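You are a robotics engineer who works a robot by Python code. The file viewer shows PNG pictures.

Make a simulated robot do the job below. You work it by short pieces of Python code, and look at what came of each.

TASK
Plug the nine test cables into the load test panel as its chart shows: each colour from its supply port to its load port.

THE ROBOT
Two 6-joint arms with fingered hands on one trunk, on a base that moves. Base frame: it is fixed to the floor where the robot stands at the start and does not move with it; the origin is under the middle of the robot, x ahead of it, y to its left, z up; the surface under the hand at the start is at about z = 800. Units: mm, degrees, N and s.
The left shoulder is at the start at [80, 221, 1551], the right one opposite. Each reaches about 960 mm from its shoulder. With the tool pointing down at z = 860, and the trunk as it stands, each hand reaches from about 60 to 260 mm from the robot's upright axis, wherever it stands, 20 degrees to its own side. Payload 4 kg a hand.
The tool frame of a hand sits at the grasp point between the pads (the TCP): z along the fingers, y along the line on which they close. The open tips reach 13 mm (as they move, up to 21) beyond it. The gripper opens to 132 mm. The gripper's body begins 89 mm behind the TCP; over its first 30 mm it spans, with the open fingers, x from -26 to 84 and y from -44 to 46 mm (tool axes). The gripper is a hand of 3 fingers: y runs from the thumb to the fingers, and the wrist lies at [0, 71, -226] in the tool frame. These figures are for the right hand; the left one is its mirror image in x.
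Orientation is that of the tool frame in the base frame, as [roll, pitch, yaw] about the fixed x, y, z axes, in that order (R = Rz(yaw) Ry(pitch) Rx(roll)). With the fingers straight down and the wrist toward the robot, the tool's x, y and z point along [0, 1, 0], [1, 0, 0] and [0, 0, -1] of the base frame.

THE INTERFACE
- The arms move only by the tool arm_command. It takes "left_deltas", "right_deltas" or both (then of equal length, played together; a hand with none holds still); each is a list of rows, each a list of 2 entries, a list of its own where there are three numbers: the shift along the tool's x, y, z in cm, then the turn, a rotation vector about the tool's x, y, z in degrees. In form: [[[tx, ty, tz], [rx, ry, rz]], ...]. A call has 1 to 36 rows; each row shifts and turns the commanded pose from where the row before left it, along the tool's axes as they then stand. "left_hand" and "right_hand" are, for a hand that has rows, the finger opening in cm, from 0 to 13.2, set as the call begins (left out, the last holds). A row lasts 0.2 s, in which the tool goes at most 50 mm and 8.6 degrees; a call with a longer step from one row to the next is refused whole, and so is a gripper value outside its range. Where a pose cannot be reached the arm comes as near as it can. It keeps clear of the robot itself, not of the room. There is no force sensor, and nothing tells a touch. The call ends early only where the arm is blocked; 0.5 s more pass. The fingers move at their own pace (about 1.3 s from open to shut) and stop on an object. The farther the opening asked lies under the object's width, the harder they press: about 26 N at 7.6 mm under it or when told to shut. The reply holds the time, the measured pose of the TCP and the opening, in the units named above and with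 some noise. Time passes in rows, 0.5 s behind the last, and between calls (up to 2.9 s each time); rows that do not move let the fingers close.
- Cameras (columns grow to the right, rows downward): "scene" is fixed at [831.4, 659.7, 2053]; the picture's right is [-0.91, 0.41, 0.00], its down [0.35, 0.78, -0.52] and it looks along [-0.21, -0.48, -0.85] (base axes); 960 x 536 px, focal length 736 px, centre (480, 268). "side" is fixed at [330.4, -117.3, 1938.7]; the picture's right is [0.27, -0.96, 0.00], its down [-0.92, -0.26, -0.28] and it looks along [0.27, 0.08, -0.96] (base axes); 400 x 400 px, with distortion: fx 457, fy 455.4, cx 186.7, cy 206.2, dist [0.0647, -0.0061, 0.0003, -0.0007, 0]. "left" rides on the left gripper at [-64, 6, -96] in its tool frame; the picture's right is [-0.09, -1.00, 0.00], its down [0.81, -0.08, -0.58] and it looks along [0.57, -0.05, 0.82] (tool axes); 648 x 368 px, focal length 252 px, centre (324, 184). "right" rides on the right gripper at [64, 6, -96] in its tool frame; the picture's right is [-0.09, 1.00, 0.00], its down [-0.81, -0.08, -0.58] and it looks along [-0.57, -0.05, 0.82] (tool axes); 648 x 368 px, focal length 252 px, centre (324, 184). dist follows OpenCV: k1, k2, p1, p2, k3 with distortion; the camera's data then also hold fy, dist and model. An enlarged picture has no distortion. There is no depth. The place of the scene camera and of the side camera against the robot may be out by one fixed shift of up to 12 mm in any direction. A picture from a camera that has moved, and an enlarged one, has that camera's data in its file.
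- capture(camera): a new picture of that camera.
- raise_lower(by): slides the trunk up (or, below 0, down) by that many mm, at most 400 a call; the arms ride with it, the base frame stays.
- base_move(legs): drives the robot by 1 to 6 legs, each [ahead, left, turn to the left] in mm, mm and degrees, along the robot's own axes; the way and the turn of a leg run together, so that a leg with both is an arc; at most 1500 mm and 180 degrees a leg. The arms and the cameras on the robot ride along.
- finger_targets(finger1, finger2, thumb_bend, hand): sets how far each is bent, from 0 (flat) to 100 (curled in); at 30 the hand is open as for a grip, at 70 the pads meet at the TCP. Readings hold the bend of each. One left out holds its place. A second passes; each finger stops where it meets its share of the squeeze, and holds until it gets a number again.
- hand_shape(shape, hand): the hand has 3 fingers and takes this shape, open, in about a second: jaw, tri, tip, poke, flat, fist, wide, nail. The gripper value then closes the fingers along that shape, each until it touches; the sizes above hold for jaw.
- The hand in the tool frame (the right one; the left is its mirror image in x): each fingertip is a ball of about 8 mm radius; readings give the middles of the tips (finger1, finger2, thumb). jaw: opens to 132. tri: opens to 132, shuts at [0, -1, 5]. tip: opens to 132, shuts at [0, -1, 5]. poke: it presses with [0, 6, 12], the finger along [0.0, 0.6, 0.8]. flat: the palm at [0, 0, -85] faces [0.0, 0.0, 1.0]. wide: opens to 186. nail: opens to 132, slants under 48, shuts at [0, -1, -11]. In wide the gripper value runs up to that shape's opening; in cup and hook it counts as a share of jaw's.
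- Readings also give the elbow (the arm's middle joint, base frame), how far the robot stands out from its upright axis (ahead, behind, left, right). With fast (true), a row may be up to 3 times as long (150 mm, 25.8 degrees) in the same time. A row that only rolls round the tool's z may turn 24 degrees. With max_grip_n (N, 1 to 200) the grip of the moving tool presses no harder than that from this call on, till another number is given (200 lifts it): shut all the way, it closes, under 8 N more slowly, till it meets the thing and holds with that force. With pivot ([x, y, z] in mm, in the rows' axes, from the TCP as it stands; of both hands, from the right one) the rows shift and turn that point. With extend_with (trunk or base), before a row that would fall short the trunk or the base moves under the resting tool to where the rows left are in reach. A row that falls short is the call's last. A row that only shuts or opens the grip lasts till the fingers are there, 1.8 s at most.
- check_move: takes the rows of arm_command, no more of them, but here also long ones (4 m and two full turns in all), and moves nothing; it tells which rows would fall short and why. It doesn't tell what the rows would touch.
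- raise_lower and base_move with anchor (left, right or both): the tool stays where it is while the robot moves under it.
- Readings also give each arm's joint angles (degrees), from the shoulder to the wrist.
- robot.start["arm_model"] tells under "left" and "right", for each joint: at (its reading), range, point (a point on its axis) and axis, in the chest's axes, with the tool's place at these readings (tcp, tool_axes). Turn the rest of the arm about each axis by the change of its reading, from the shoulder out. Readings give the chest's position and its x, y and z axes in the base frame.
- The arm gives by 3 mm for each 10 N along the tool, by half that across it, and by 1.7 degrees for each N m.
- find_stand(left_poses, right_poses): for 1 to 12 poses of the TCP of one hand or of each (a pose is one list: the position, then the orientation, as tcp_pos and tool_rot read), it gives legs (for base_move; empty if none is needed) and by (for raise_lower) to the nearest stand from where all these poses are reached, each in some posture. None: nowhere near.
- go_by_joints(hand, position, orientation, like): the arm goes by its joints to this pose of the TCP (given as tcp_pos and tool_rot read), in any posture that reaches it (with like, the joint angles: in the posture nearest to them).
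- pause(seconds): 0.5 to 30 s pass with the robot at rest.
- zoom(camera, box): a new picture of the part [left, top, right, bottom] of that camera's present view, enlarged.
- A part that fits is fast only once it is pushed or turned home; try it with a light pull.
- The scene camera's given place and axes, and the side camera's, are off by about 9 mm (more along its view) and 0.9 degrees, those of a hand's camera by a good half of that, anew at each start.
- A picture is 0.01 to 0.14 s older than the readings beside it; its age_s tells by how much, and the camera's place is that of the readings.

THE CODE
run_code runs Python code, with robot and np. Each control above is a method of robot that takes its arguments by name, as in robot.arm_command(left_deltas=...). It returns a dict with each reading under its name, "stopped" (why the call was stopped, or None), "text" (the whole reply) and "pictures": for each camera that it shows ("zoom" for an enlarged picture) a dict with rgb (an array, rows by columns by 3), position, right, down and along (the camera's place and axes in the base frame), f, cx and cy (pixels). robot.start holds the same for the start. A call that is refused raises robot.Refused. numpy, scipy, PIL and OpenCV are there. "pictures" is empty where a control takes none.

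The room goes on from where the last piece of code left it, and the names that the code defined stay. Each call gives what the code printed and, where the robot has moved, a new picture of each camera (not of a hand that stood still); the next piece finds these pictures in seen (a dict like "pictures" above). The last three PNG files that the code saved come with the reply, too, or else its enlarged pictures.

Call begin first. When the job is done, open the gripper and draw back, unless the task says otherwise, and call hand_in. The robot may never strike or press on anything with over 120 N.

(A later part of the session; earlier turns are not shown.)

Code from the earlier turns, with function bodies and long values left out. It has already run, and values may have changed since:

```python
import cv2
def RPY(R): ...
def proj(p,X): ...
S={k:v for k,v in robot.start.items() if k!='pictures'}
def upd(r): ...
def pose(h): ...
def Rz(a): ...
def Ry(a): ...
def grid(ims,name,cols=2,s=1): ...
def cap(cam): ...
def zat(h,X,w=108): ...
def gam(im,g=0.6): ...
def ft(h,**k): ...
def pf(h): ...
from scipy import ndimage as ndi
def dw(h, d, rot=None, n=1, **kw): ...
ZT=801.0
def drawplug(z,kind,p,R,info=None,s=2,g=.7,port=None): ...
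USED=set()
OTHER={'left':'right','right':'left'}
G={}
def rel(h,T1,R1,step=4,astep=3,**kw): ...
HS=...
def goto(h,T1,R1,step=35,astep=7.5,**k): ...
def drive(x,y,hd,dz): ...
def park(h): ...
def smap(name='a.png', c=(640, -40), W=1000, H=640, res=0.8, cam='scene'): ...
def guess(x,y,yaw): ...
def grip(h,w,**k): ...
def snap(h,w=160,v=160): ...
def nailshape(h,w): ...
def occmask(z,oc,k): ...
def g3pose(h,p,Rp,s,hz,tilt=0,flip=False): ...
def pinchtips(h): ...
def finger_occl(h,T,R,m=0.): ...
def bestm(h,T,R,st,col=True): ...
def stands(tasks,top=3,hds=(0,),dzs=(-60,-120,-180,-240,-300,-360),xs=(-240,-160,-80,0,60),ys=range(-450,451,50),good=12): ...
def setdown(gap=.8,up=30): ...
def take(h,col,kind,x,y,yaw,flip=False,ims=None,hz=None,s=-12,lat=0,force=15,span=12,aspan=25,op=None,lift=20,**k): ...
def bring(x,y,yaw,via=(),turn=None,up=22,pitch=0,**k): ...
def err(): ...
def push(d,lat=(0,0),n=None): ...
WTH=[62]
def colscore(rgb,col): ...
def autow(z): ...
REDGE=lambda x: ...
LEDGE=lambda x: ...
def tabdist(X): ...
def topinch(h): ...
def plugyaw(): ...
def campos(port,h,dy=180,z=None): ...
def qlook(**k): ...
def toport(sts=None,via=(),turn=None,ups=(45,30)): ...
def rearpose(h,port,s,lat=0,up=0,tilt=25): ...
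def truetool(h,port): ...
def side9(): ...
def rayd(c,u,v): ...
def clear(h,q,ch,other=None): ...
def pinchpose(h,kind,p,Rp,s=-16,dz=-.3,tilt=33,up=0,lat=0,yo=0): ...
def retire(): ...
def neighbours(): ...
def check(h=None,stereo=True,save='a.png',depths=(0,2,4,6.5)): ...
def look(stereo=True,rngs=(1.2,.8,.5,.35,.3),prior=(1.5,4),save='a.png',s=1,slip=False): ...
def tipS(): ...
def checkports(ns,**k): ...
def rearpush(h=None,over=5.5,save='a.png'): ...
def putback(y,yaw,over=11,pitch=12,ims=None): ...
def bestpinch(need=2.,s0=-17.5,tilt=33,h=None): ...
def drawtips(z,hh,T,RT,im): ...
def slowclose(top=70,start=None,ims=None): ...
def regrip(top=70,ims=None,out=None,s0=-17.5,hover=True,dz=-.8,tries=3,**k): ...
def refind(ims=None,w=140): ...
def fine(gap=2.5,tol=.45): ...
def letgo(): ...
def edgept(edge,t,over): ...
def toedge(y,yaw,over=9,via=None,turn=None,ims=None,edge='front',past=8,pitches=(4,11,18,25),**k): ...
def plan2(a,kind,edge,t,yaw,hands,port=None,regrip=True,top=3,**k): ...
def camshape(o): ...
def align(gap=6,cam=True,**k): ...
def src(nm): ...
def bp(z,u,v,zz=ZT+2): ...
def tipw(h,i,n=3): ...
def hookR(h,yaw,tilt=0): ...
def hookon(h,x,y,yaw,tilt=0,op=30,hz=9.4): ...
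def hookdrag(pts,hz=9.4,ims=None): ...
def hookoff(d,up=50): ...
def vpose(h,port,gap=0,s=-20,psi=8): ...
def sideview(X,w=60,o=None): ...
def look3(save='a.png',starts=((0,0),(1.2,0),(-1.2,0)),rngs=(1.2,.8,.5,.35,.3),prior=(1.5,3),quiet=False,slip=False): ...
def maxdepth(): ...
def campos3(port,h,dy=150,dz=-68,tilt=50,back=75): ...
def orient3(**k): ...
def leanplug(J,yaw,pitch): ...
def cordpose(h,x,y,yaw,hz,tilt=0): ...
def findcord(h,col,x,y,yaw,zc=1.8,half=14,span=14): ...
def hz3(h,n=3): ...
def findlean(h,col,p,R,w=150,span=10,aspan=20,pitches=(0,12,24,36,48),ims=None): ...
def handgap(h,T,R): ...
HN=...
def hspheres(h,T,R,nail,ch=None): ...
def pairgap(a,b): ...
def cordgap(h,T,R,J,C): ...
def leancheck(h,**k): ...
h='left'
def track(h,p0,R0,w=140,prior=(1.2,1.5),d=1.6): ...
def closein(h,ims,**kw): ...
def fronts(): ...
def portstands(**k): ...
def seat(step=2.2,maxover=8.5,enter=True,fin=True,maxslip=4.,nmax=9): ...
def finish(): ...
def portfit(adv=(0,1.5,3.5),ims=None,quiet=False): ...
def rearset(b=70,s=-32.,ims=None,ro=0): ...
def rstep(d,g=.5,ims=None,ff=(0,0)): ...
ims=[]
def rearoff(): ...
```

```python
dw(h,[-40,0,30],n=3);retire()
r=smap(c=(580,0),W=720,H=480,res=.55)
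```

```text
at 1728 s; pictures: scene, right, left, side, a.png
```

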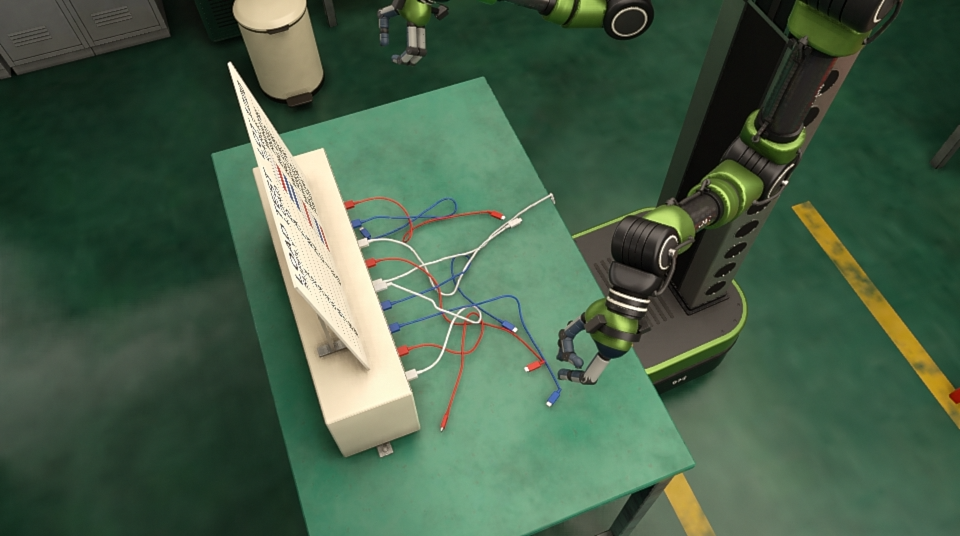

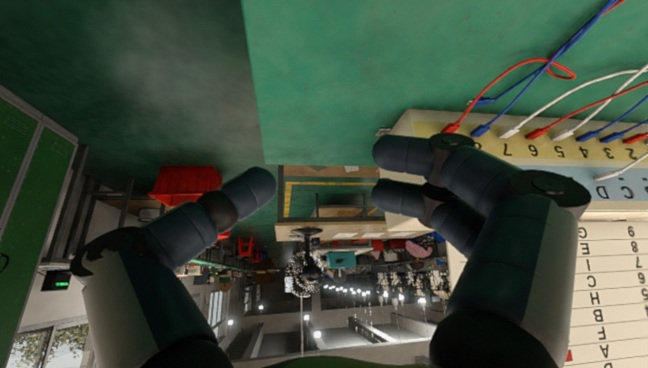

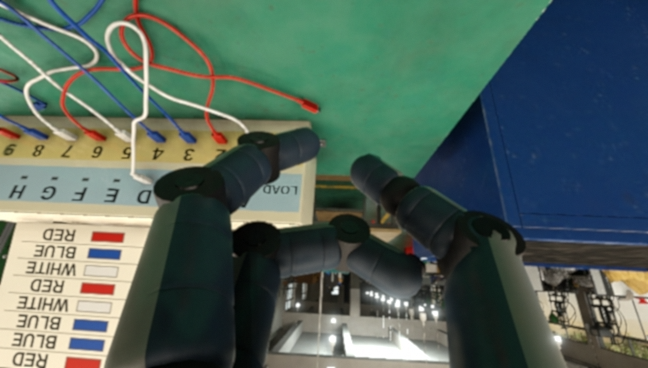

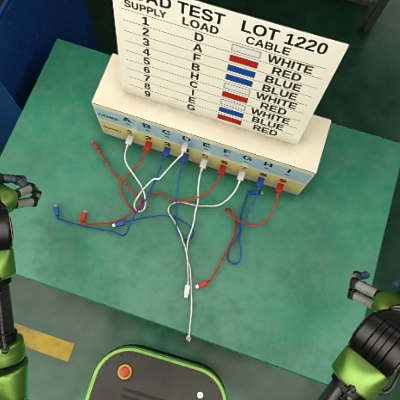

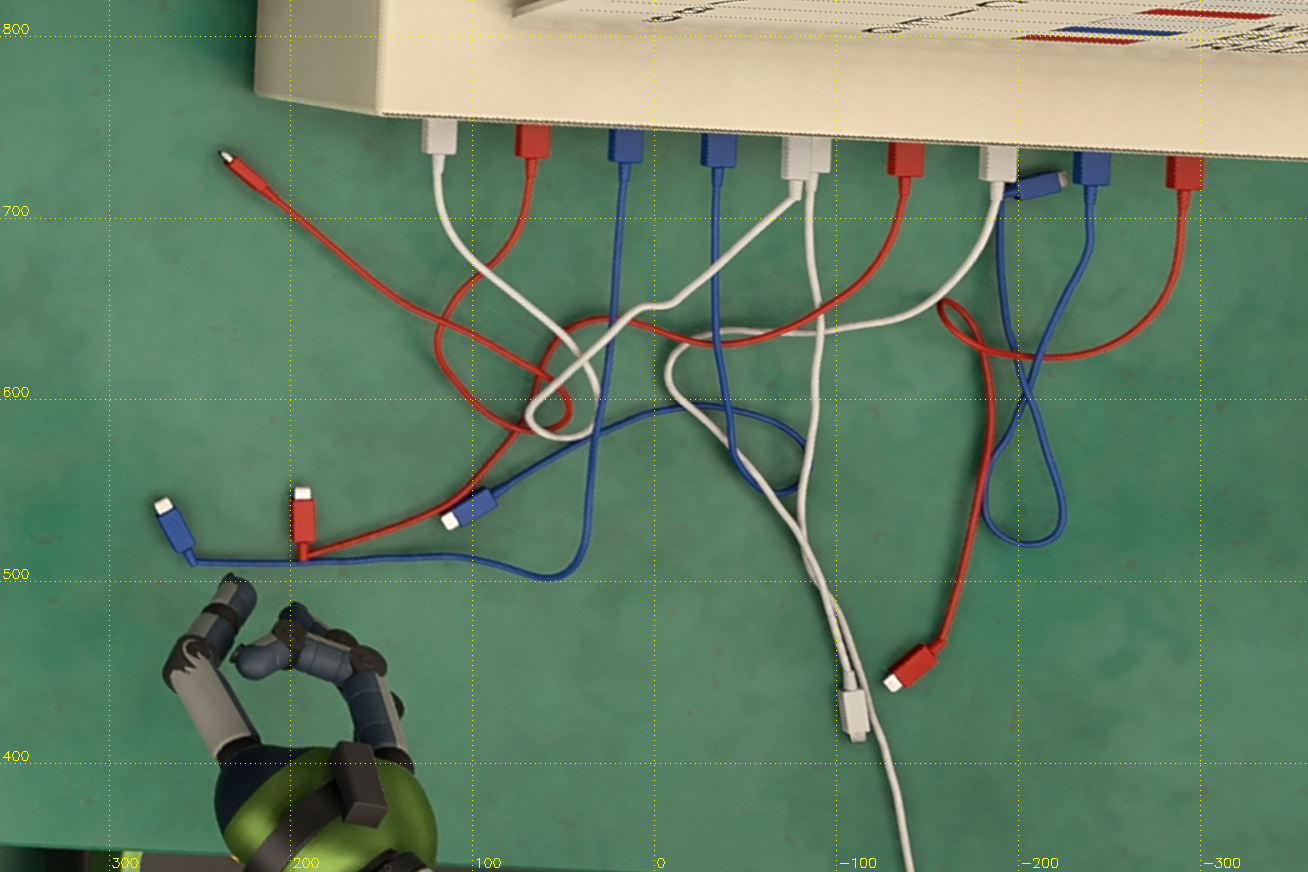

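```python
def leancfg(h1,Jxy,cdir,rho,pitch=46,dist=80):
    h2=OTHER[h1];sg=1 if h1=='left' else -1
    p,Rp=leanplug(Jxy,cdir+sg*rho,pitch);J=p+Rp@[-36,0,0];c=J-Rz(cdir)@[dist,0,0];yaw2=cdir+sg*33
    T2,R2=cordpose(h2,c[0],c[1],yaw2,J[2]-ZT+37);C=T2+R2@[-12*sg,0,-2]
    return pinchpose(h1,'C',p,Rp,s=-17.5,tilt=33,yo=-4*sg),(T2,R2),J,C
def hs0(h,T,R,nail):
    m=[1,1,1] if h=='right' else [-1,1,1];L=HS[:,:3].copy();r=HS[:,3].copy()
    if nail: L[:15]=HN[:,:3];r[:15]=HN[:,3]
    else: L[:15]-=np.outer(np.r_[4,4,2,0,0,0,0,0,0,0,-4,-4,-2,0,0],[0,1,0])
    return np.r_[L*m,[[0,71,-226]]]@R.T+T,np.r_[r,68]
def cordgap(h,T,R,J,C):
    X,r=hs0(h,T,R,False);P=[];rr=[]
    for i,j in((0,1),(1,2),(10,11),(11,12),(6,7)):
        for t in np.linspace(0,1,5): P.append(X[i]+(X[j]-X[i])*t);rr.append(r[i]+(r[j]-r[i])*t-1)
    P=np.array(P);L=J+np.outer(np.linspace(0,1,20),C-J)
    return round((np.linalg.norm(P[:,None]-L[None],axis=2)-np.array(rr)[:,None]-1.7).min())
for dist in(75,90):
  for pitch in(40,50):
    out=[]
    for rho in range(-90,91,15):
        a,b,J,C=leancfg('left',(500,200),90,rho,pitch,dist);out.append((rho,pairgap(hs0('left',*a,False),hs0('right',*b,True))[0],cordgap('left',*a,J,C)))
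    print(dist,pitch,out)
for x in(420,500,600):
    print(x,[(hd,max(round(bestm('left',*pinchpose('left','C',*leanplug((x,250),hd,46)),(0,by,0,dz),False)) for by in(100,200,300) for dz in(-60,-180))) for hd in range(60,241,20)])
```

```text
75 40 [(-90, -21, 13), (-75, -3, 16), (-60, 3, 16), (-45, -4, 16), (-30, -10, 16), (-15, -10, 16), (0, -8, 16), (15, 1, 16), (30, 11, 16), (45, 22, 16), (60, 14, 12), (75, 3, 4), (90, -2, -5)]
75 50 [(-90, -14, 14), (-75, 0, 16), (-60, -1, 16), (-45, -3, 16), (-30, 0, 16), (-15, 4, 16), (0, 11, 16), (15, 19, 16), (30, 27, 16), (45, 34, 16), (60, 21, 13), (75, 8, 7), (90, -3, -2)]
90 40 [(-90, -18, 12), (-75, 4, 15), (-60, 14, 16), (-45, 6, 16), (-30, 2, 16), (-15, 2, 16), (0, 7, 16), (15, 16, 16), (30, 25, 16), (45, 35, 16), (60, 27, 13), (75, 17, 5), (90, 12, -4)]
90 50 [(-90, 1, 13), (-75, 14, 15), (-60, 12, 16), (-45, 11, 16), (-30, 14, 16), (-15, 18, 16), (0, 25, 16), (15, 33, 16), (30, 42, 16), (45, 46, 16), (60, 33, 13), (75, 21, 7), (90, 12, -2)]
420 [(60, -1), (80, 3), (100, 12), (120, 26), (140, 43), (160, 46), (180, 41), (200, 24), (220, 23), (240, 39)]
500 [(60, -1), (80, 2), (100, 15), (120, 26), (140, 41), (160, 47), (180, 42), (200, 34), (220, 17), (240, 32)]
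600 [(60, -1), (80, -1), (100, 6), (120, 15), (140, 28), (160, 43), (180, 46), (200, 40), (220, 15), (240, 28)]
at 1728 s; pictures: none, as the robot has not moved
```

```python
def leantasks(h1,J,cdir,rho=45):
    a,b,_,_=leancfg(h1,J,cdir,rho);return [(h1,*a),(h1,a[0]+[0,0,45],a[1]),(OTHER[h1],*b),(OTHER[h1],b[0]-[0,0,60],b[1])]
tk=[('right',*g3pose('right',*guess(528,263,28),-12,hz,0,False)) for hz in(12,48)]+[('right',*g3pose('right',*guess(430,262,90),-12,12,0,False))]
print(stands(tk+leantasks('left',(470,235),77),top=5,good=15,dzs=(0,-60,-120,-180,-240)))
print(stands(tk,top=3,good=15,dzs=(0,-60,-120,-180,-240)))
print(stands(leantasks('left',(470,235),77),top=3,good=15,dzs=(0,-60,-120,-180,-240)))
```

```text
[((0, 350, 0, -60), 16), ((0, 400, 0, -60), 16), ((0, 350, 0, -120), 13), ((0, 350, 0, 0), 14), ((-80, 350, 0, -120), 14)]
[((60, 100, 0, -120), 15), ((0, 200, 0, -120), 19), ((0, 250, 0, -120), 19)]
[((0, 350, 0, -60), 16), ((0, 400, 0, -120), 23), ((0, 400, 0, -60), 27)]
at 1728 s; pictures: none, as the robot has not moved
```

```python
drive(0,400,0,-70)
h='right';ims=[];nailshape(h,26)
take(h,'blue','C',528,263,28,ims=ims,hz=11,force=6)
bring(415,272,85,up=12,turn=57);setdown(gap=.3,up=30)
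ims.append(findlean(h,'blue',G['p'],G['R'],pitches=(0,)));grid(ims,'b.png',2)
park(h);r=smap(c=(520,170),W=400,H=340,res=.5)
```

```text
stand [  0.9 401.9   0.5 -71.3]
 plug [540.26 275.22 804.22] [ 0.09  0.4  28.03] score 0.86 98 90 0.051 low 0.0
 plug [539.03 274.4  804.44] [ 1.6  -0.1  28.03] score 0.00 119 99 0.053 low 0.0
 hz 11.1 width 5.8 -> 2.0
 width 0.0
Traceback (most recent call last):
  File "code244", line 4, in <module>
    bring(415,272,85,up=12,turn=57);setdown(gap=.3,up=30)
    ~~~~~^^^^^^^^^^^^^^^^^^^^^^^^^^
RuntimeError: lost
at 1750 s; pictures: scene, right, left, side, 5519_zoom.png, 5521_zoom.png, 5530_zoom.png
```

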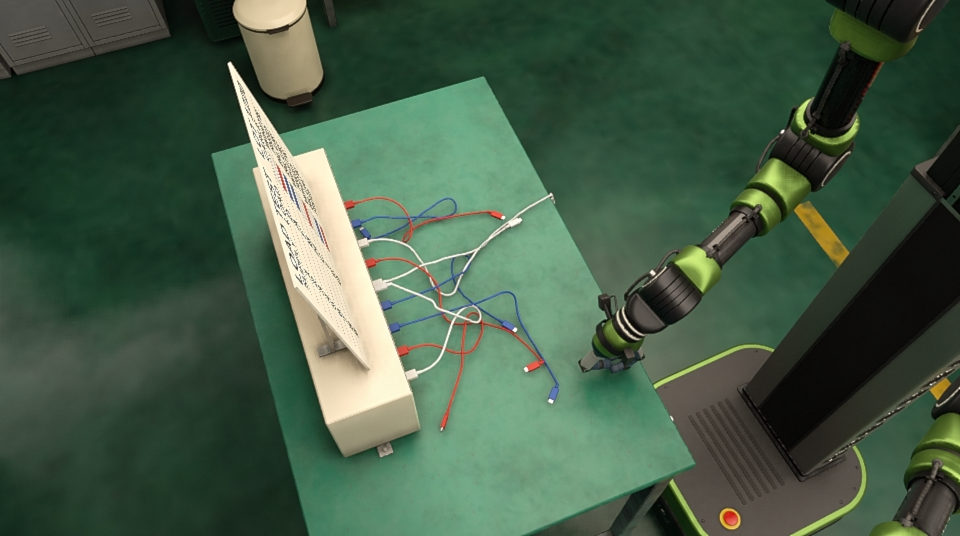

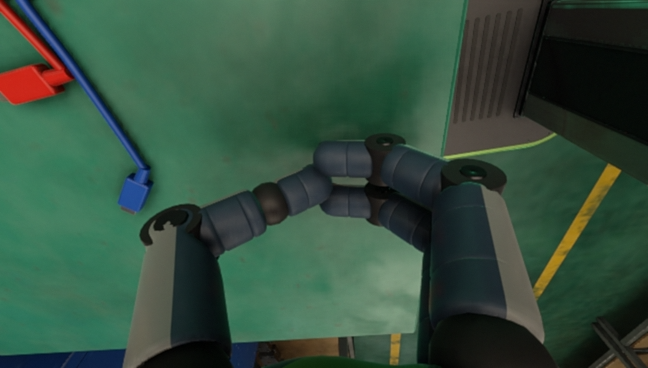

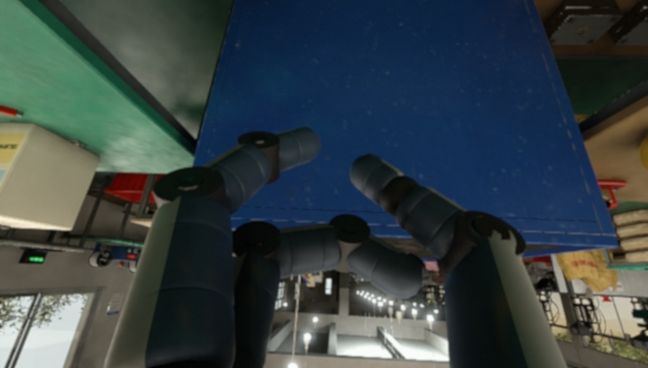

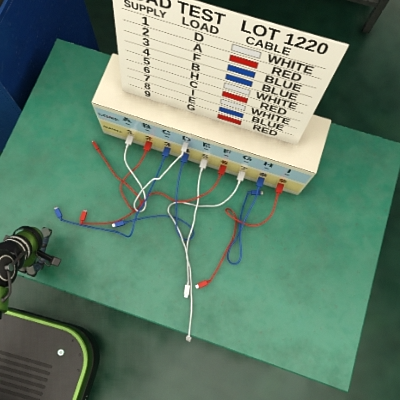

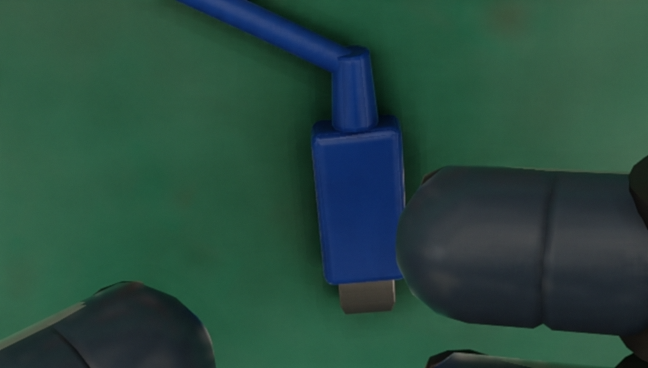

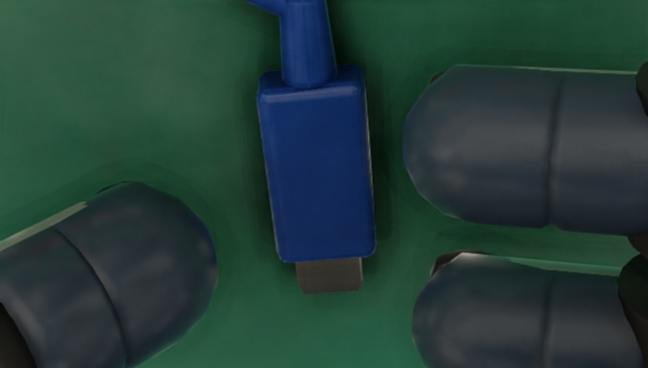

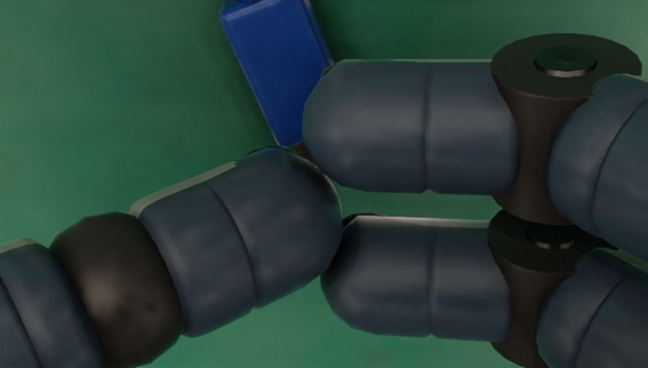

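```python
w=cap(h);c=bp(w,135,190,ZT+4);t=bp(w,128,210,ZT+3);j=bp(w,145,168,ZT+3);yw=np.degrees(np.arctan2(*(t-j)[[1,0]]));print(c,yw)
ims=[];grip(h,24,max_grip_n=200)
take(h,'blue','C',c[0],c[1],yw,ims=ims)
grid(ims,'b.png',2)
```

```text
[511.97 254.87 805.  ] 42.279392247073986
 plug [534.14 269.66 804.71] [-1.19 -1.42 42.85] score 0.82 119 101 0.037 low -0.2
 plug [534.39 269.81 804.67] [-0.71 -1.04 42.84] score 0.00 119 101 0.036 low -0.0
 hz 11.3 width 5.3 -> 4.0
at 1761 s; pictures: scene, right, side, b.png
```

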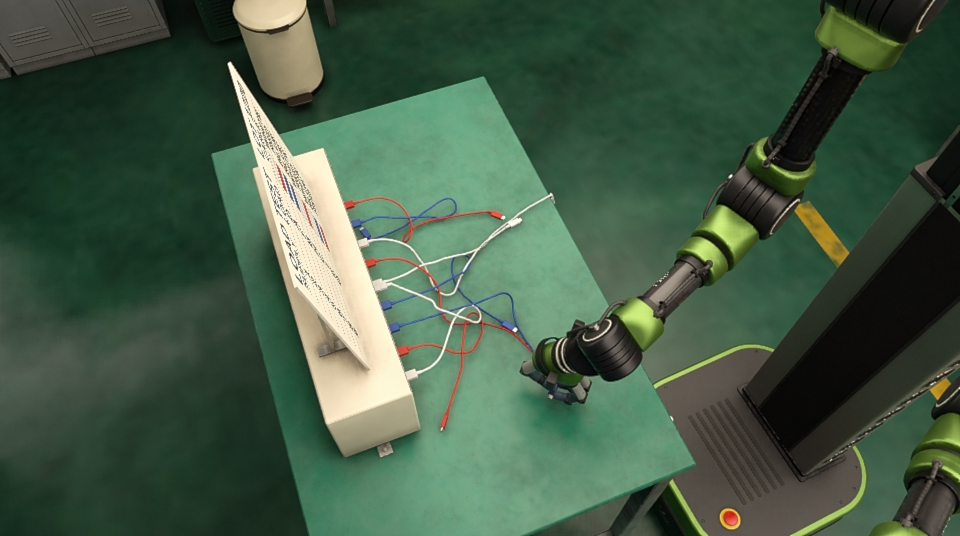

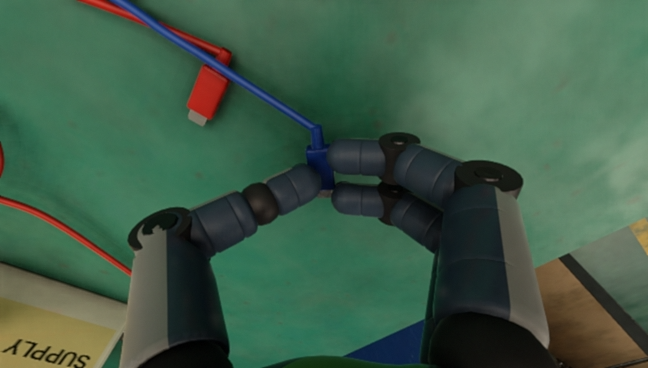

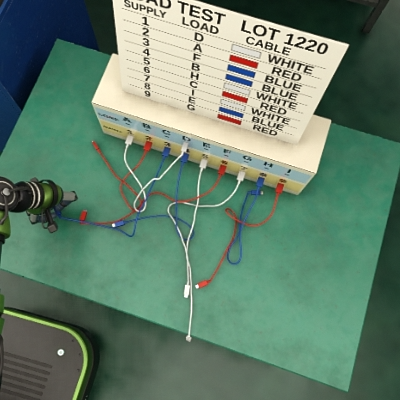

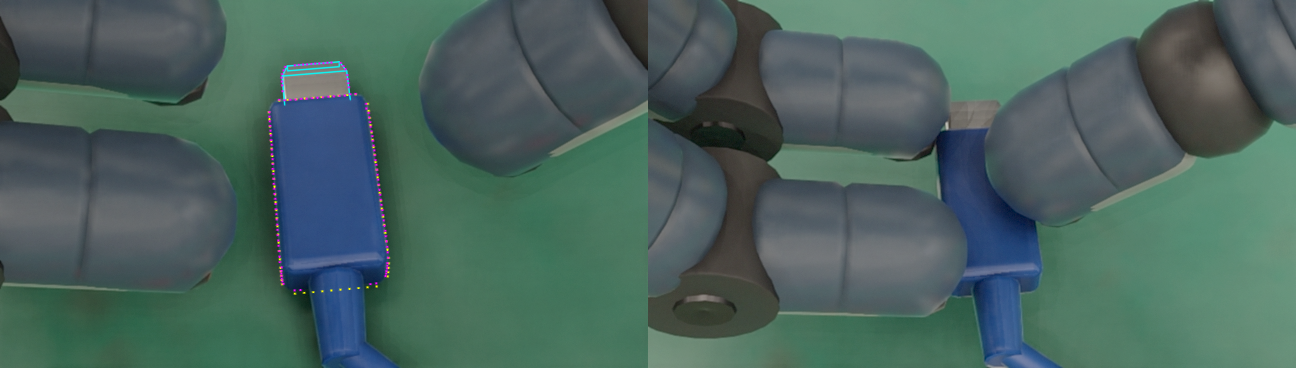

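```python
bring(415,272,85,up=12,turn=42);setdown(gap=.3,up=30)
ims=[findlean(h,'blue',G['p'],G['R'],pitches=(0,))];grid(ims,'b.png',1)
J=G['p']+G['R']@[-36,0,0];print(J)
park(h);r=smap(c=(520,170),W=400,H=340,res=.5)
```

```text
width 4.0
 plug [418.  272.1 802.5] [ 0.4 -0.6 84.8] 118 114 tip h 1.5 pinch h 1.3
[414.75 236.25 802.09]
at 1771 s; pictures: scene, right, side, b.png, a.png
```

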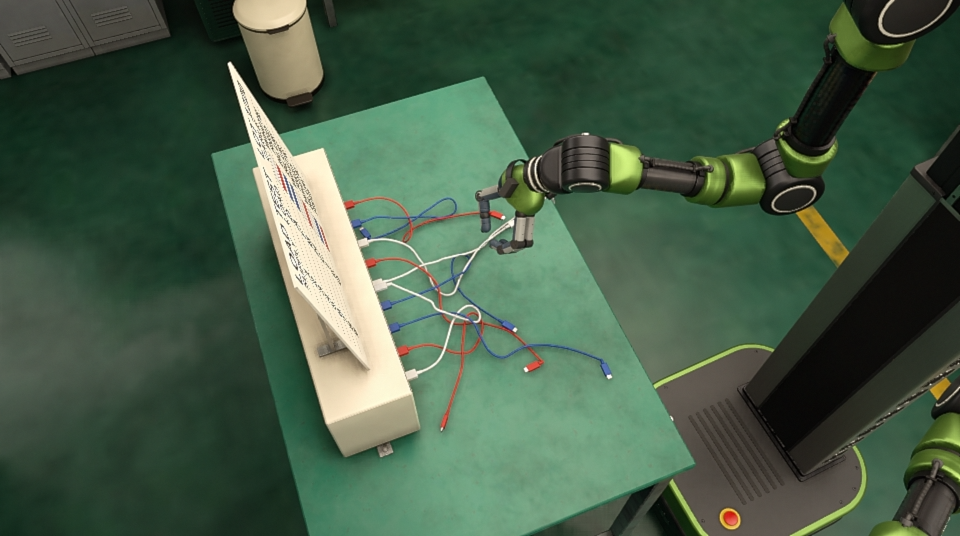

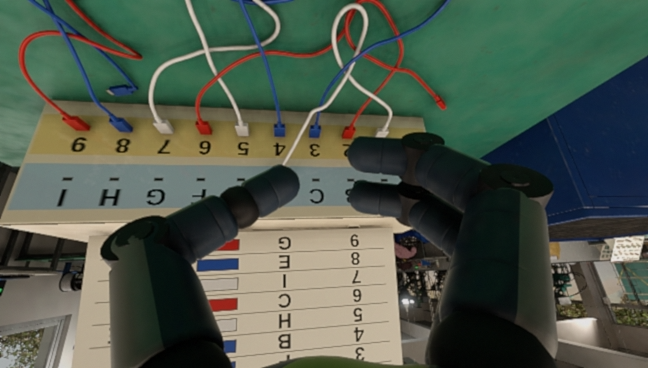

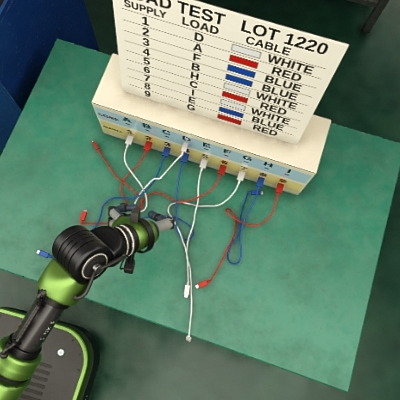

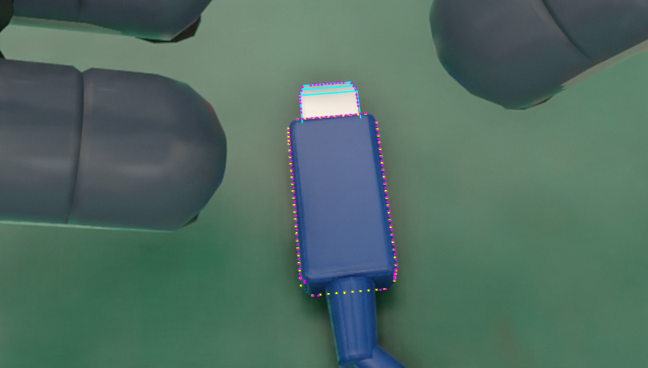

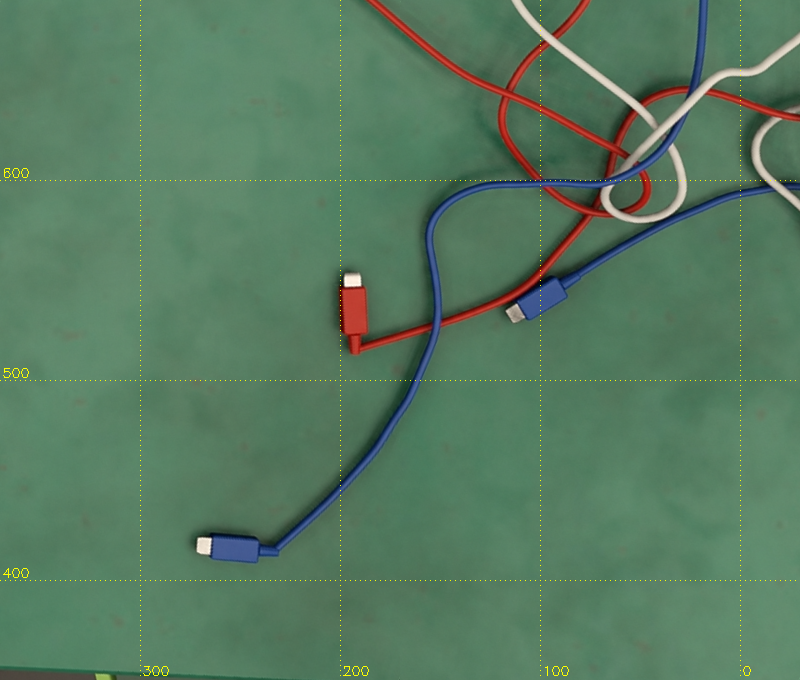

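```python
open('cord5.py','w').write('''
def cordviews(h,c,yaw,hz=75,base=45):
    V=[];R=Rz(yaw)
    for t in(base,-base):
        x=np.array([c[0],c[1],0])+R@[0,t,0];goto(h,*cordpose(h,x[0],x[1],yaw,hz))
        z=zat(h,np.array([c[0],c[1],ZT+10.]),380);z['oc']=occmask(z,finger_occl(h,*z['T'],m=2),1);V.append(z)
    return V
def cordtrace(V,col,J,yaw,L=130,ds=6):
    # follows the cord back from the joint J; yaw = direction of the cord toward the joint
    M=[]
    for z in V:
        m=(colscore(cv2.GaussianBlur(z['rgb'],(0,0),1.),col)>0).astype(np.uint8);dt=ndi.distance_transform_edt(m)-ndi.distance_transform_edt(1-m)
        dt=np.clip(dt,-12,4.5).astype(np.float32);dt[z['oc']]=1.5;M.append(dt)
    def sc(P): return sum(cv2.remap(m,*[a[None].astype(np.float32) for a in (proj(z,P)-.5).T],cv2.INTER_LINEAR,borderValue=1.5)[0] for z,m in zip(V,M))
    T,Z=np.meshgrid(np.arange(-5,5.1,.4),np.arange(-4,4.1,.5));T=T.ravel();Z=Z.ravel();P=[];d=-Rz(yaw)[:,0];x=np.array([J[0],J[1],ZT+2.])+d*4
    for k in range(int(L/ds)):
        n=np.cross([0,0,1],d);n/=np.linalg.norm(n);C=x+d*ds+np.outer(T,n)+np.outer(Z,[0,0,1]);s=sc(C)+sc(C+d*3)*.5+sc(C-d*3)*.5-(.02 if k==0 else .08)*(T**2+Z**2);i=s.argmax()
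        if s[i]<0: break
        if k>0: v=C[i]-x;d=d*.5+.5*v/np.linalg.norm(v);d/=np.linalg.norm(d)
        x=C[i];P.append(x)
    P=np.array(P);ims=[]
    for z in V:
        im=gam(z['rgb']).copy()
        for u in proj(z,P): cv2.circle(im,(int(u[0]),int(u[1])),2,(255,255,0),-1)
        ims.append(im[::-1,::-1].copy())
    for k in range(2,len(P)-1,2): v=P[k-1]-P[k+1];print('  d',4+ds*(k+1),np.round(P[k]-[0,0,ZT],1),'yaw %.0f'%(np.degrees(np.arctan2(v[1],v[0]))%360))
    return P,ims
''');exec(open('cord5.py').read())
G['h']=h;V=cordviews(h,(462,190),135)
P,ims=cordtrace(V,'blue',J,132);grid(ims,'a.png',2)
```

```text
d 22 [429.  219.4   2. ] yaw 129
  d 34 [436.3 209.9   2. ] yaw 147
  d 46 [447.9 203.9   1.5] yaw 137
  d 58 [456.4 195.4   3. ] yaw 138
  d 70 [465.5 187.6   4. ] yaw 144
  d 82 [475.7 181.1   4. ] yaw 148
  d 94 [485.9 174.7   4.7] yaw 147
  d 106 [496.6 169.2   4.7] yaw 158
  d 118 [507.7 164.7   5.2] yaw 158
at 1782 s; pictures: scene, right, side, a.png
```

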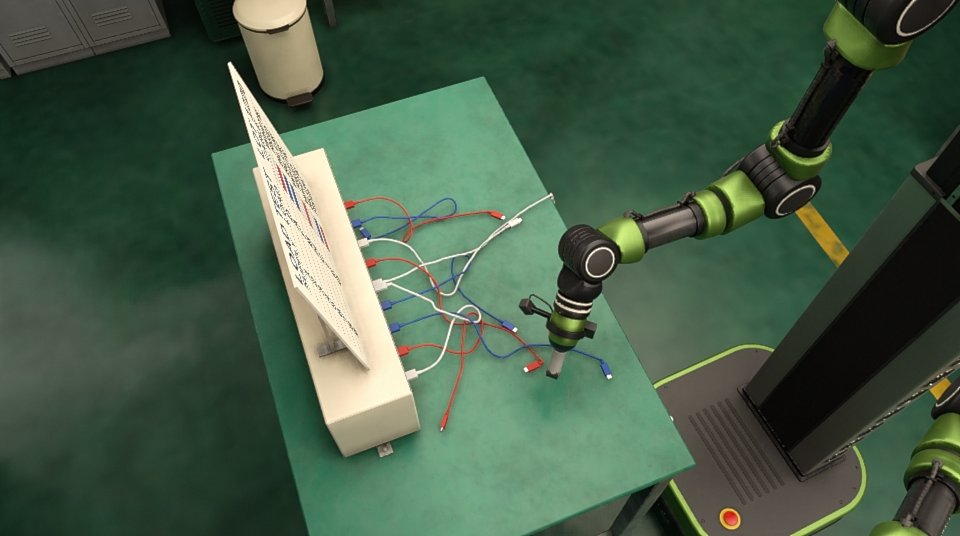

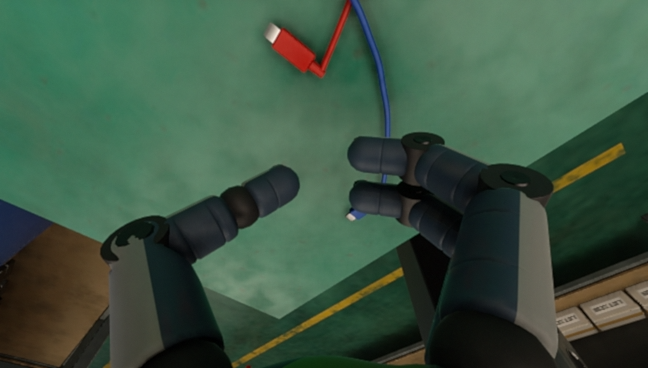

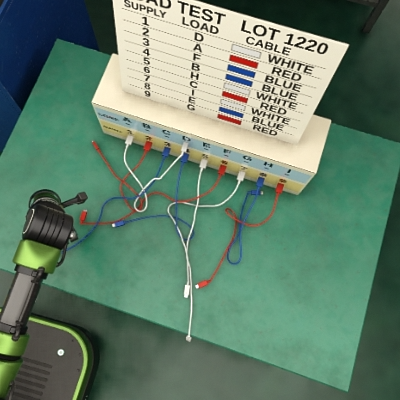

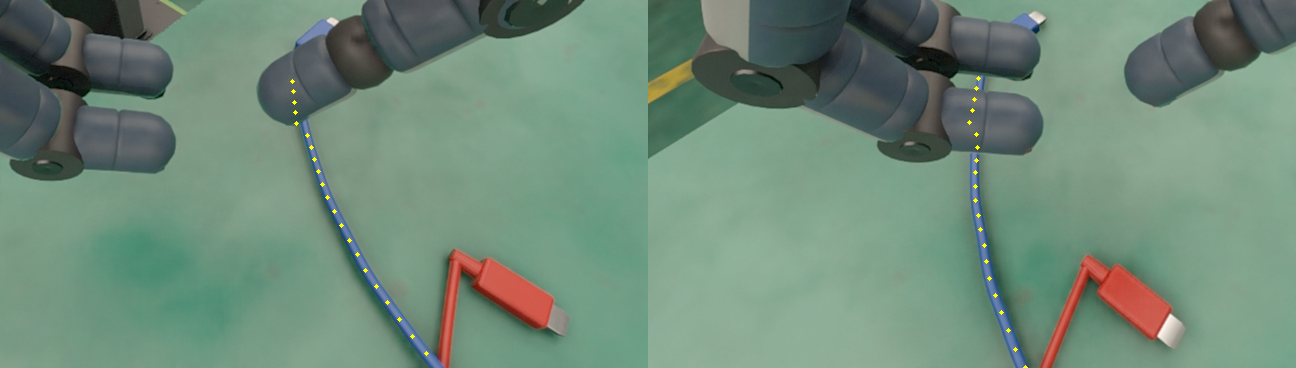

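```python
open('cord6.py','w').write('''
def cordgrab(h,col,x,y,yaw,zc=1.8,ims=None,pre=2.,op=16,hov=45):
    ims=[] if ims is None else ims;G['h']=h
    if S[h+'_shape']!='nail': nailshape(h,op)
    goto(h,*cordpose(h,x,y,yaw,hov));grip(h,op,max_grip_n=200)
    c,yw,im=findcord(h,col,x,y,yaw,zc);rel(h,*cordpose(h,c[0],c[1],yw,21),step=10)
    c,yw,im=findcord(h,col,c[0],c[1],yw,zc,span=7);ims.append(im);rel(h,*cordpose(h,c[0],c[1],yw,11),step=3);a=hz3(h)
    dw(h,[0,0,8.6-pre-a],n=4);grip(h,0,max_grip_n=5);dw(h,[0,0,8],n=2);dw(h,[0,0,10],n=2);pf(h);ims.append(snap(h,260,185));return c,yw
''');exec(open('cord6.py').read())
ims=[];c,yw=cordgrab(h,'blue',475.7,181.1,146,zc=4,ims=ims);grid(ims,'a.png',2)
```

```text
cord [476.2 181.8 805. ] yaw 147.5 n 15 dia 3.2
 cord [476.6 182.5 805. ] yaw 147.2 n 5 dia 3.2
[76.0, 76.0, 60.0] [[12.1, 3.1, -10.4], [-11.8, 4.2, -10.2], [0.0, -7.4, -11.8]] 0.1 nail
at 1792 s; pictures: scene, right, side, a.png
```

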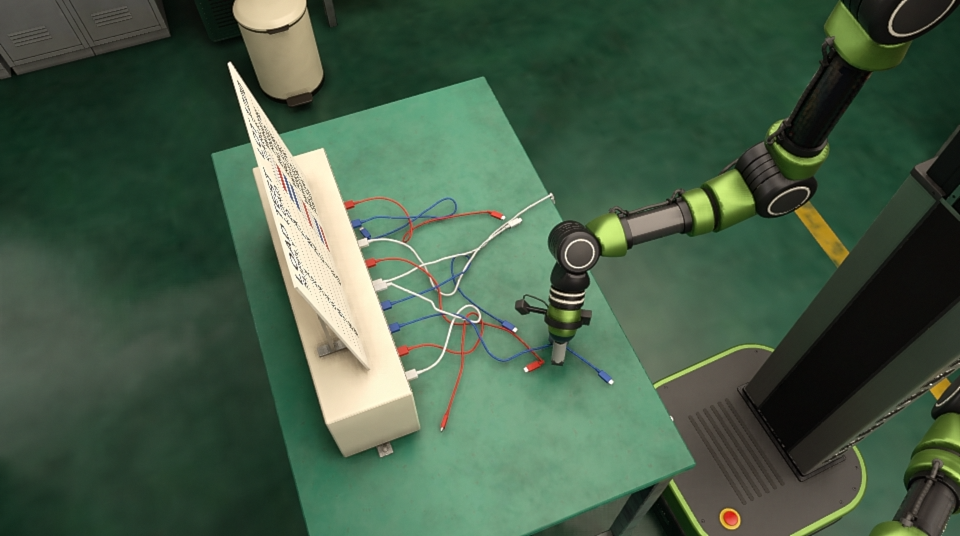

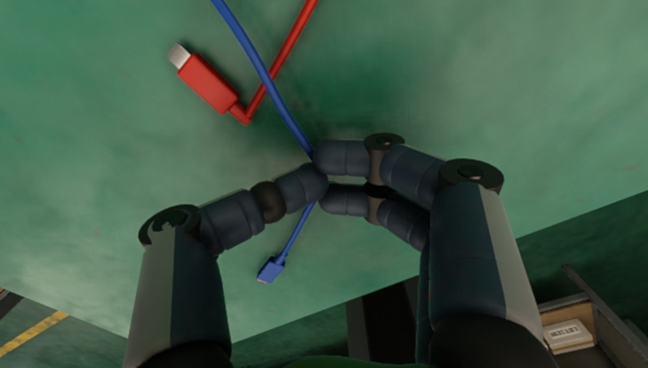

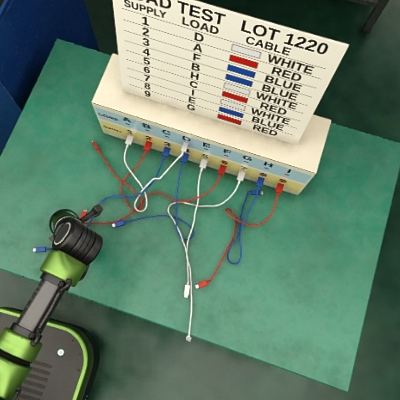

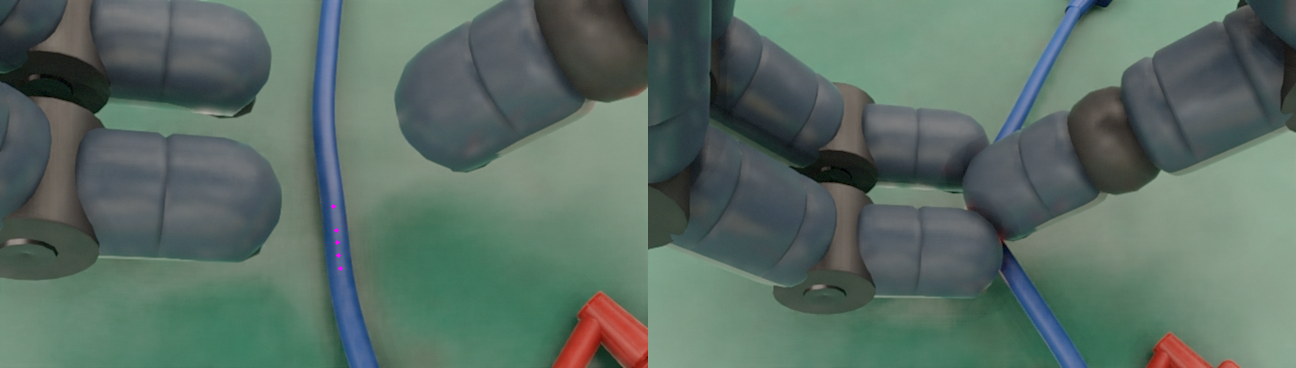

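```python
open('cord7.py','w').write('''
def hover1(h1,p,Rp,up=50,pitch=42):
    G.update(h=h1,kind='C');topinch(h1);R0=Rz(RPY(Rp)[2])@Ry(pitch);c=p+Rp@[-15,0,0];c[2]=ZT+16
    T,R=pinchpose(h1,'C',c+R0@[15,0,0],R0,yo=-4 if h1=='left' else 4);goto(h1,T+R0[:,2]*12+[0,0,up-10],R)
def locate(h,col,c,w=260):
    # the plug body is the thick part of the coloured blob nearest to c
    z=zat(h,np.array(c,float),w);autow(z);m=(colscore(cv2.GaussianBlur(z['rgb'],(0,0),1.5),col)>0)&~occmask(z,finger_occl(h,*z['T'],m=0),1);WTH[0]=62
    px=z['f']/((np.array(c)-z['position'])@z['along']);r=int(2.9*px);b=cv2.morphologyEx(m.astype(np.uint8),cv2.MORPH_OPEN,cv2.getStructuringElement(cv2.MORPH_ELLIPSE,(2*r+1,2*r+1)))
    lab,n=ndi.label(b);out=[]
    for i in range(n):
        v,u=np.nonzero(lab==i+1)
        if len(u)<40*px*px: continue
        X=np.array([bp(z,a,b_,c[2]) for a,b_ in zip(u[::7],v[::7])])[:,:2];m_=X.mean(0);U,s,Vt=np.linalg.svd(X-m_,full_matrices=False);out.append((np.linalg.norm(m_-c[:2]),m_,np.degrees(np.arctan2(Vt[0,1],Vt[0,0]))%180))
    if not out: grid([gam(z['rgb'])[::-1,::-1]],'a.png',1);raise RuntimeError('plug not seen')
    d,m_,a=min(out,key=lambda o:o[0]);print(' blob',np.round(m_),'axis %.0f'%a);return np.r_[m_,c[2]],a
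def relean(h,col,c,yaw,ims=None,pitches=(0,15,30,45),aspan=35):
    c,a=locate(h,col,c);R=Rz(yaw);return findlean(h,col,c+R@[12,0,0],R,pitches=pitches,span=7,aspan=aspan,ims=ims)
''');exec(open('cord7.py').read())
dw('right',[42,-6,0],n=8);ims=[]
dw('right',[0,0,30],n=5)
hover1('left',np.array([440,268,805.]),Rz(155));G['col']='blue'
relean('left','blue',np.array([452,262,808.]),155,ims=ims);grid(ims,'a.png',1)
```

```text
blob [466. 250.] axis 144
 plug [454.5 256.5 802.3] [  1.2  27.7 152. ] 119 113 tip h -1.7 pinch h 9.2
at 1804 s; pictures: scene, right, left, side, a.png
```

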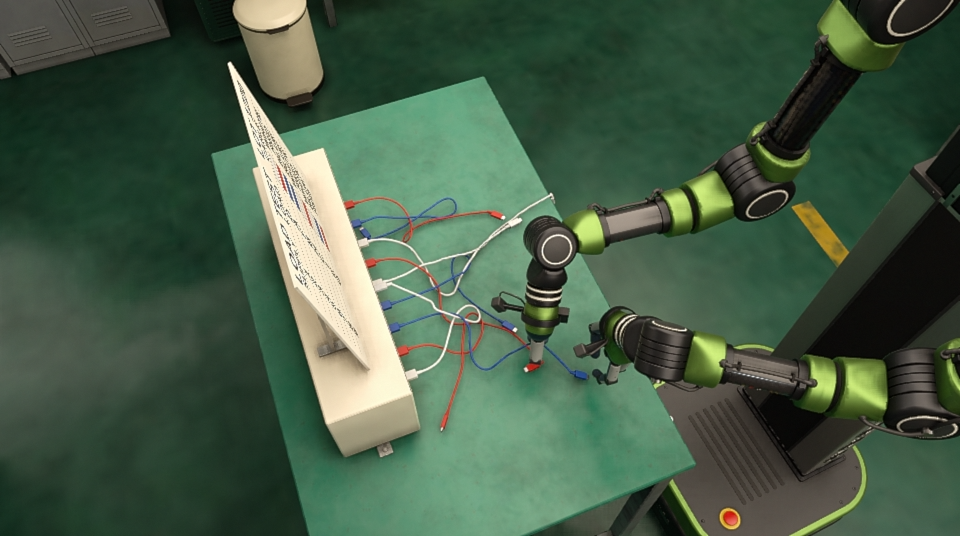

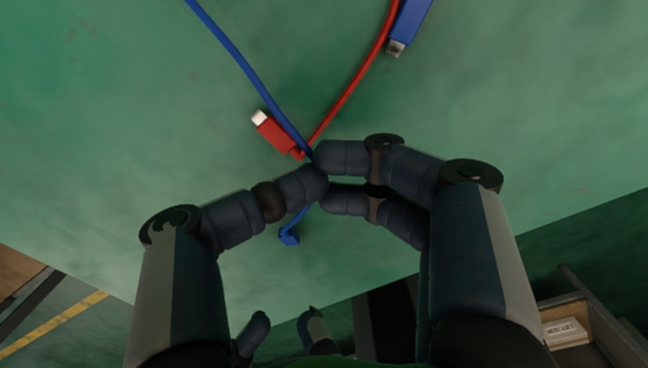

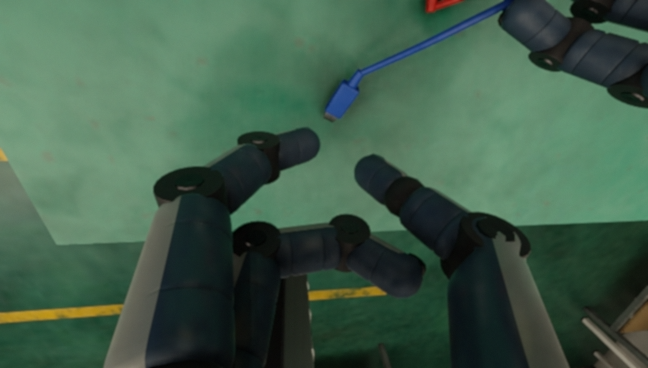

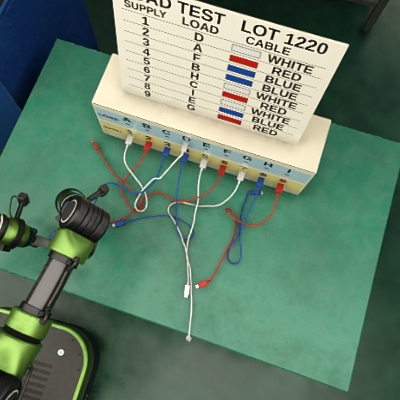

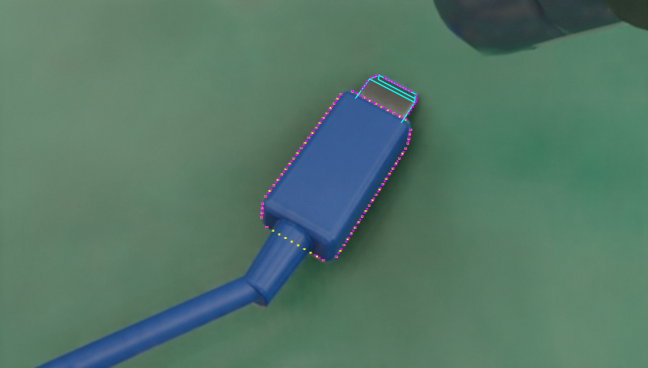

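```python
open('cord8.py','w').write('''
def ontable(wgt=.7):
    z=G['z'];t=G['p']+G['R']@[6.5,0,0];d=t-z['position'];k=(ZT+1.-t[2])/d[2]*wgt
    if abs(k)*np.linalg.norm(d)<5: G['p']=G['p']+d*k
def raiselean(h,target=45,ims=None):
    o=OTHER[h]
    for k in range(4):
        pt=RPY(G['R'])[1]
        if abs(pt-target)<4.5: break
        dz=np.clip(42.5*(np.sin(np.radians(target))-np.sin(np.radians(pt)))*1.25,-10,14);dw(o,[0,0,dz],n=4)
        im=findlean(h,G['col'],G['p'],G['R'],pitches=(pt,(pt+target)/2,target),span=9,aspan=15)
        if G['inf']['inl']<60: grid([im],'a.png',1);raise RuntimeError('poor fit')
        if abs(RPY(G['R'])[1]-pt)<1.5 and pt<12 and k>1: raise RuntimeError('does not rise')
    ontable()
    if ims is not None: ims.append(drawplug(G['z'],'C',G['p'],G['R'],G['inf'],s=1))
def leanin(h,ims,s=-17.5,tilt=35,yo=4,dz=-.3):
    kw=dict(s=s,tilt=tilt,yo=-yo if h=='left' else yo,dz=dz);c=leancheck(h,**kw);print(' room',c)
    if c is None or c[0][0]<0 or c[1]<2 or c[2].min()<1.5 or c[3]<4: raise RuntimeError('no room')
    T1,R1=pinchpose(h,'C',G['p'],G['R'],**kw);rel(h,T1+G['R'][:,2]*26+[0,0,12],R1,step=12,astep=5)
    pt=RPY(G['R'])[1];im=findlean(h,G['col'],G['p'],G['R'],pitches=(pt-4,pt+4),span=6,aspan=8);ontable()
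    if G['inf']['inl']<60: grid([im],'a.png',1);raise RuntimeError('poor fit')
    T1,R1=pinchpose(h,'C',G['p'],G['R'],**kw);rel(h,T1+G['R'][:,2]*14,R1,step=6);track(h,G['p'],G['R']);ontable();closein(h,ims,**kw)
def closeC(h,ims,top=70):
    log=[]
    for b in range(66,top+1):
        ft(h,finger1=b,thumb_bend=b);upd(robot.pause(seconds=.5));log.append(S[h+'_grip_width'])
        if log[-1]<7: break
    print(' gaps',log);a,b=pinchtips(h);m=G['Rt'].T@((a+b)/2-G['pt']);G['pt']=G['pt']+G['Rt']@[0,m[1],0];refind(ims);return log[-1]>=7
def handoff(h,ims,up=75):
    o=OTHER[h];sg=1 if o=='left' else -1;grip(o,22,max_grip_n=200);T,R=pose(o);away=T-pose(h)[0];away[2]=0;away/=np.linalg.norm(away)
    dw(o,away*14+[0,0,25],n=3);park(o);dw(h,[0,0,up],n=8);refind(ims);pf(h)
''');exec(open('cord8.py').read())
h='left';ims=[];raiselean(h,ims=ims);leanin(h,ims);grid(ims,'a.png',2)
```

```text
plug [459.6 253.3 803.6] [ -0.1  45.7 150.6] 113 112 tip h -2.1 pinch h 14.7
 room ((18, (19, 13)), 16, array([6.1, 9. ]), 38, 232)
 plug [460.9 252.9 804.1] [ -0.1  45.3 150.7] 112 109 tip h -1.5 pinch h 15.2
 plug [460.6 253.2 804.5] [ -0.8  45.7 150.6] 97 90
 plug [461.3 252.6 805.3] [ -0.7  45.8 150.8] 63 57
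 err [ 1.1  0.  -0.5]
 tips in plug frame [-18.91 -17.46  -1.68] [-19.96  18.35   1.16] [65.0, 100.0, 65.0]
at 1808 s; pictures: scene, right, left, side, a.png
```

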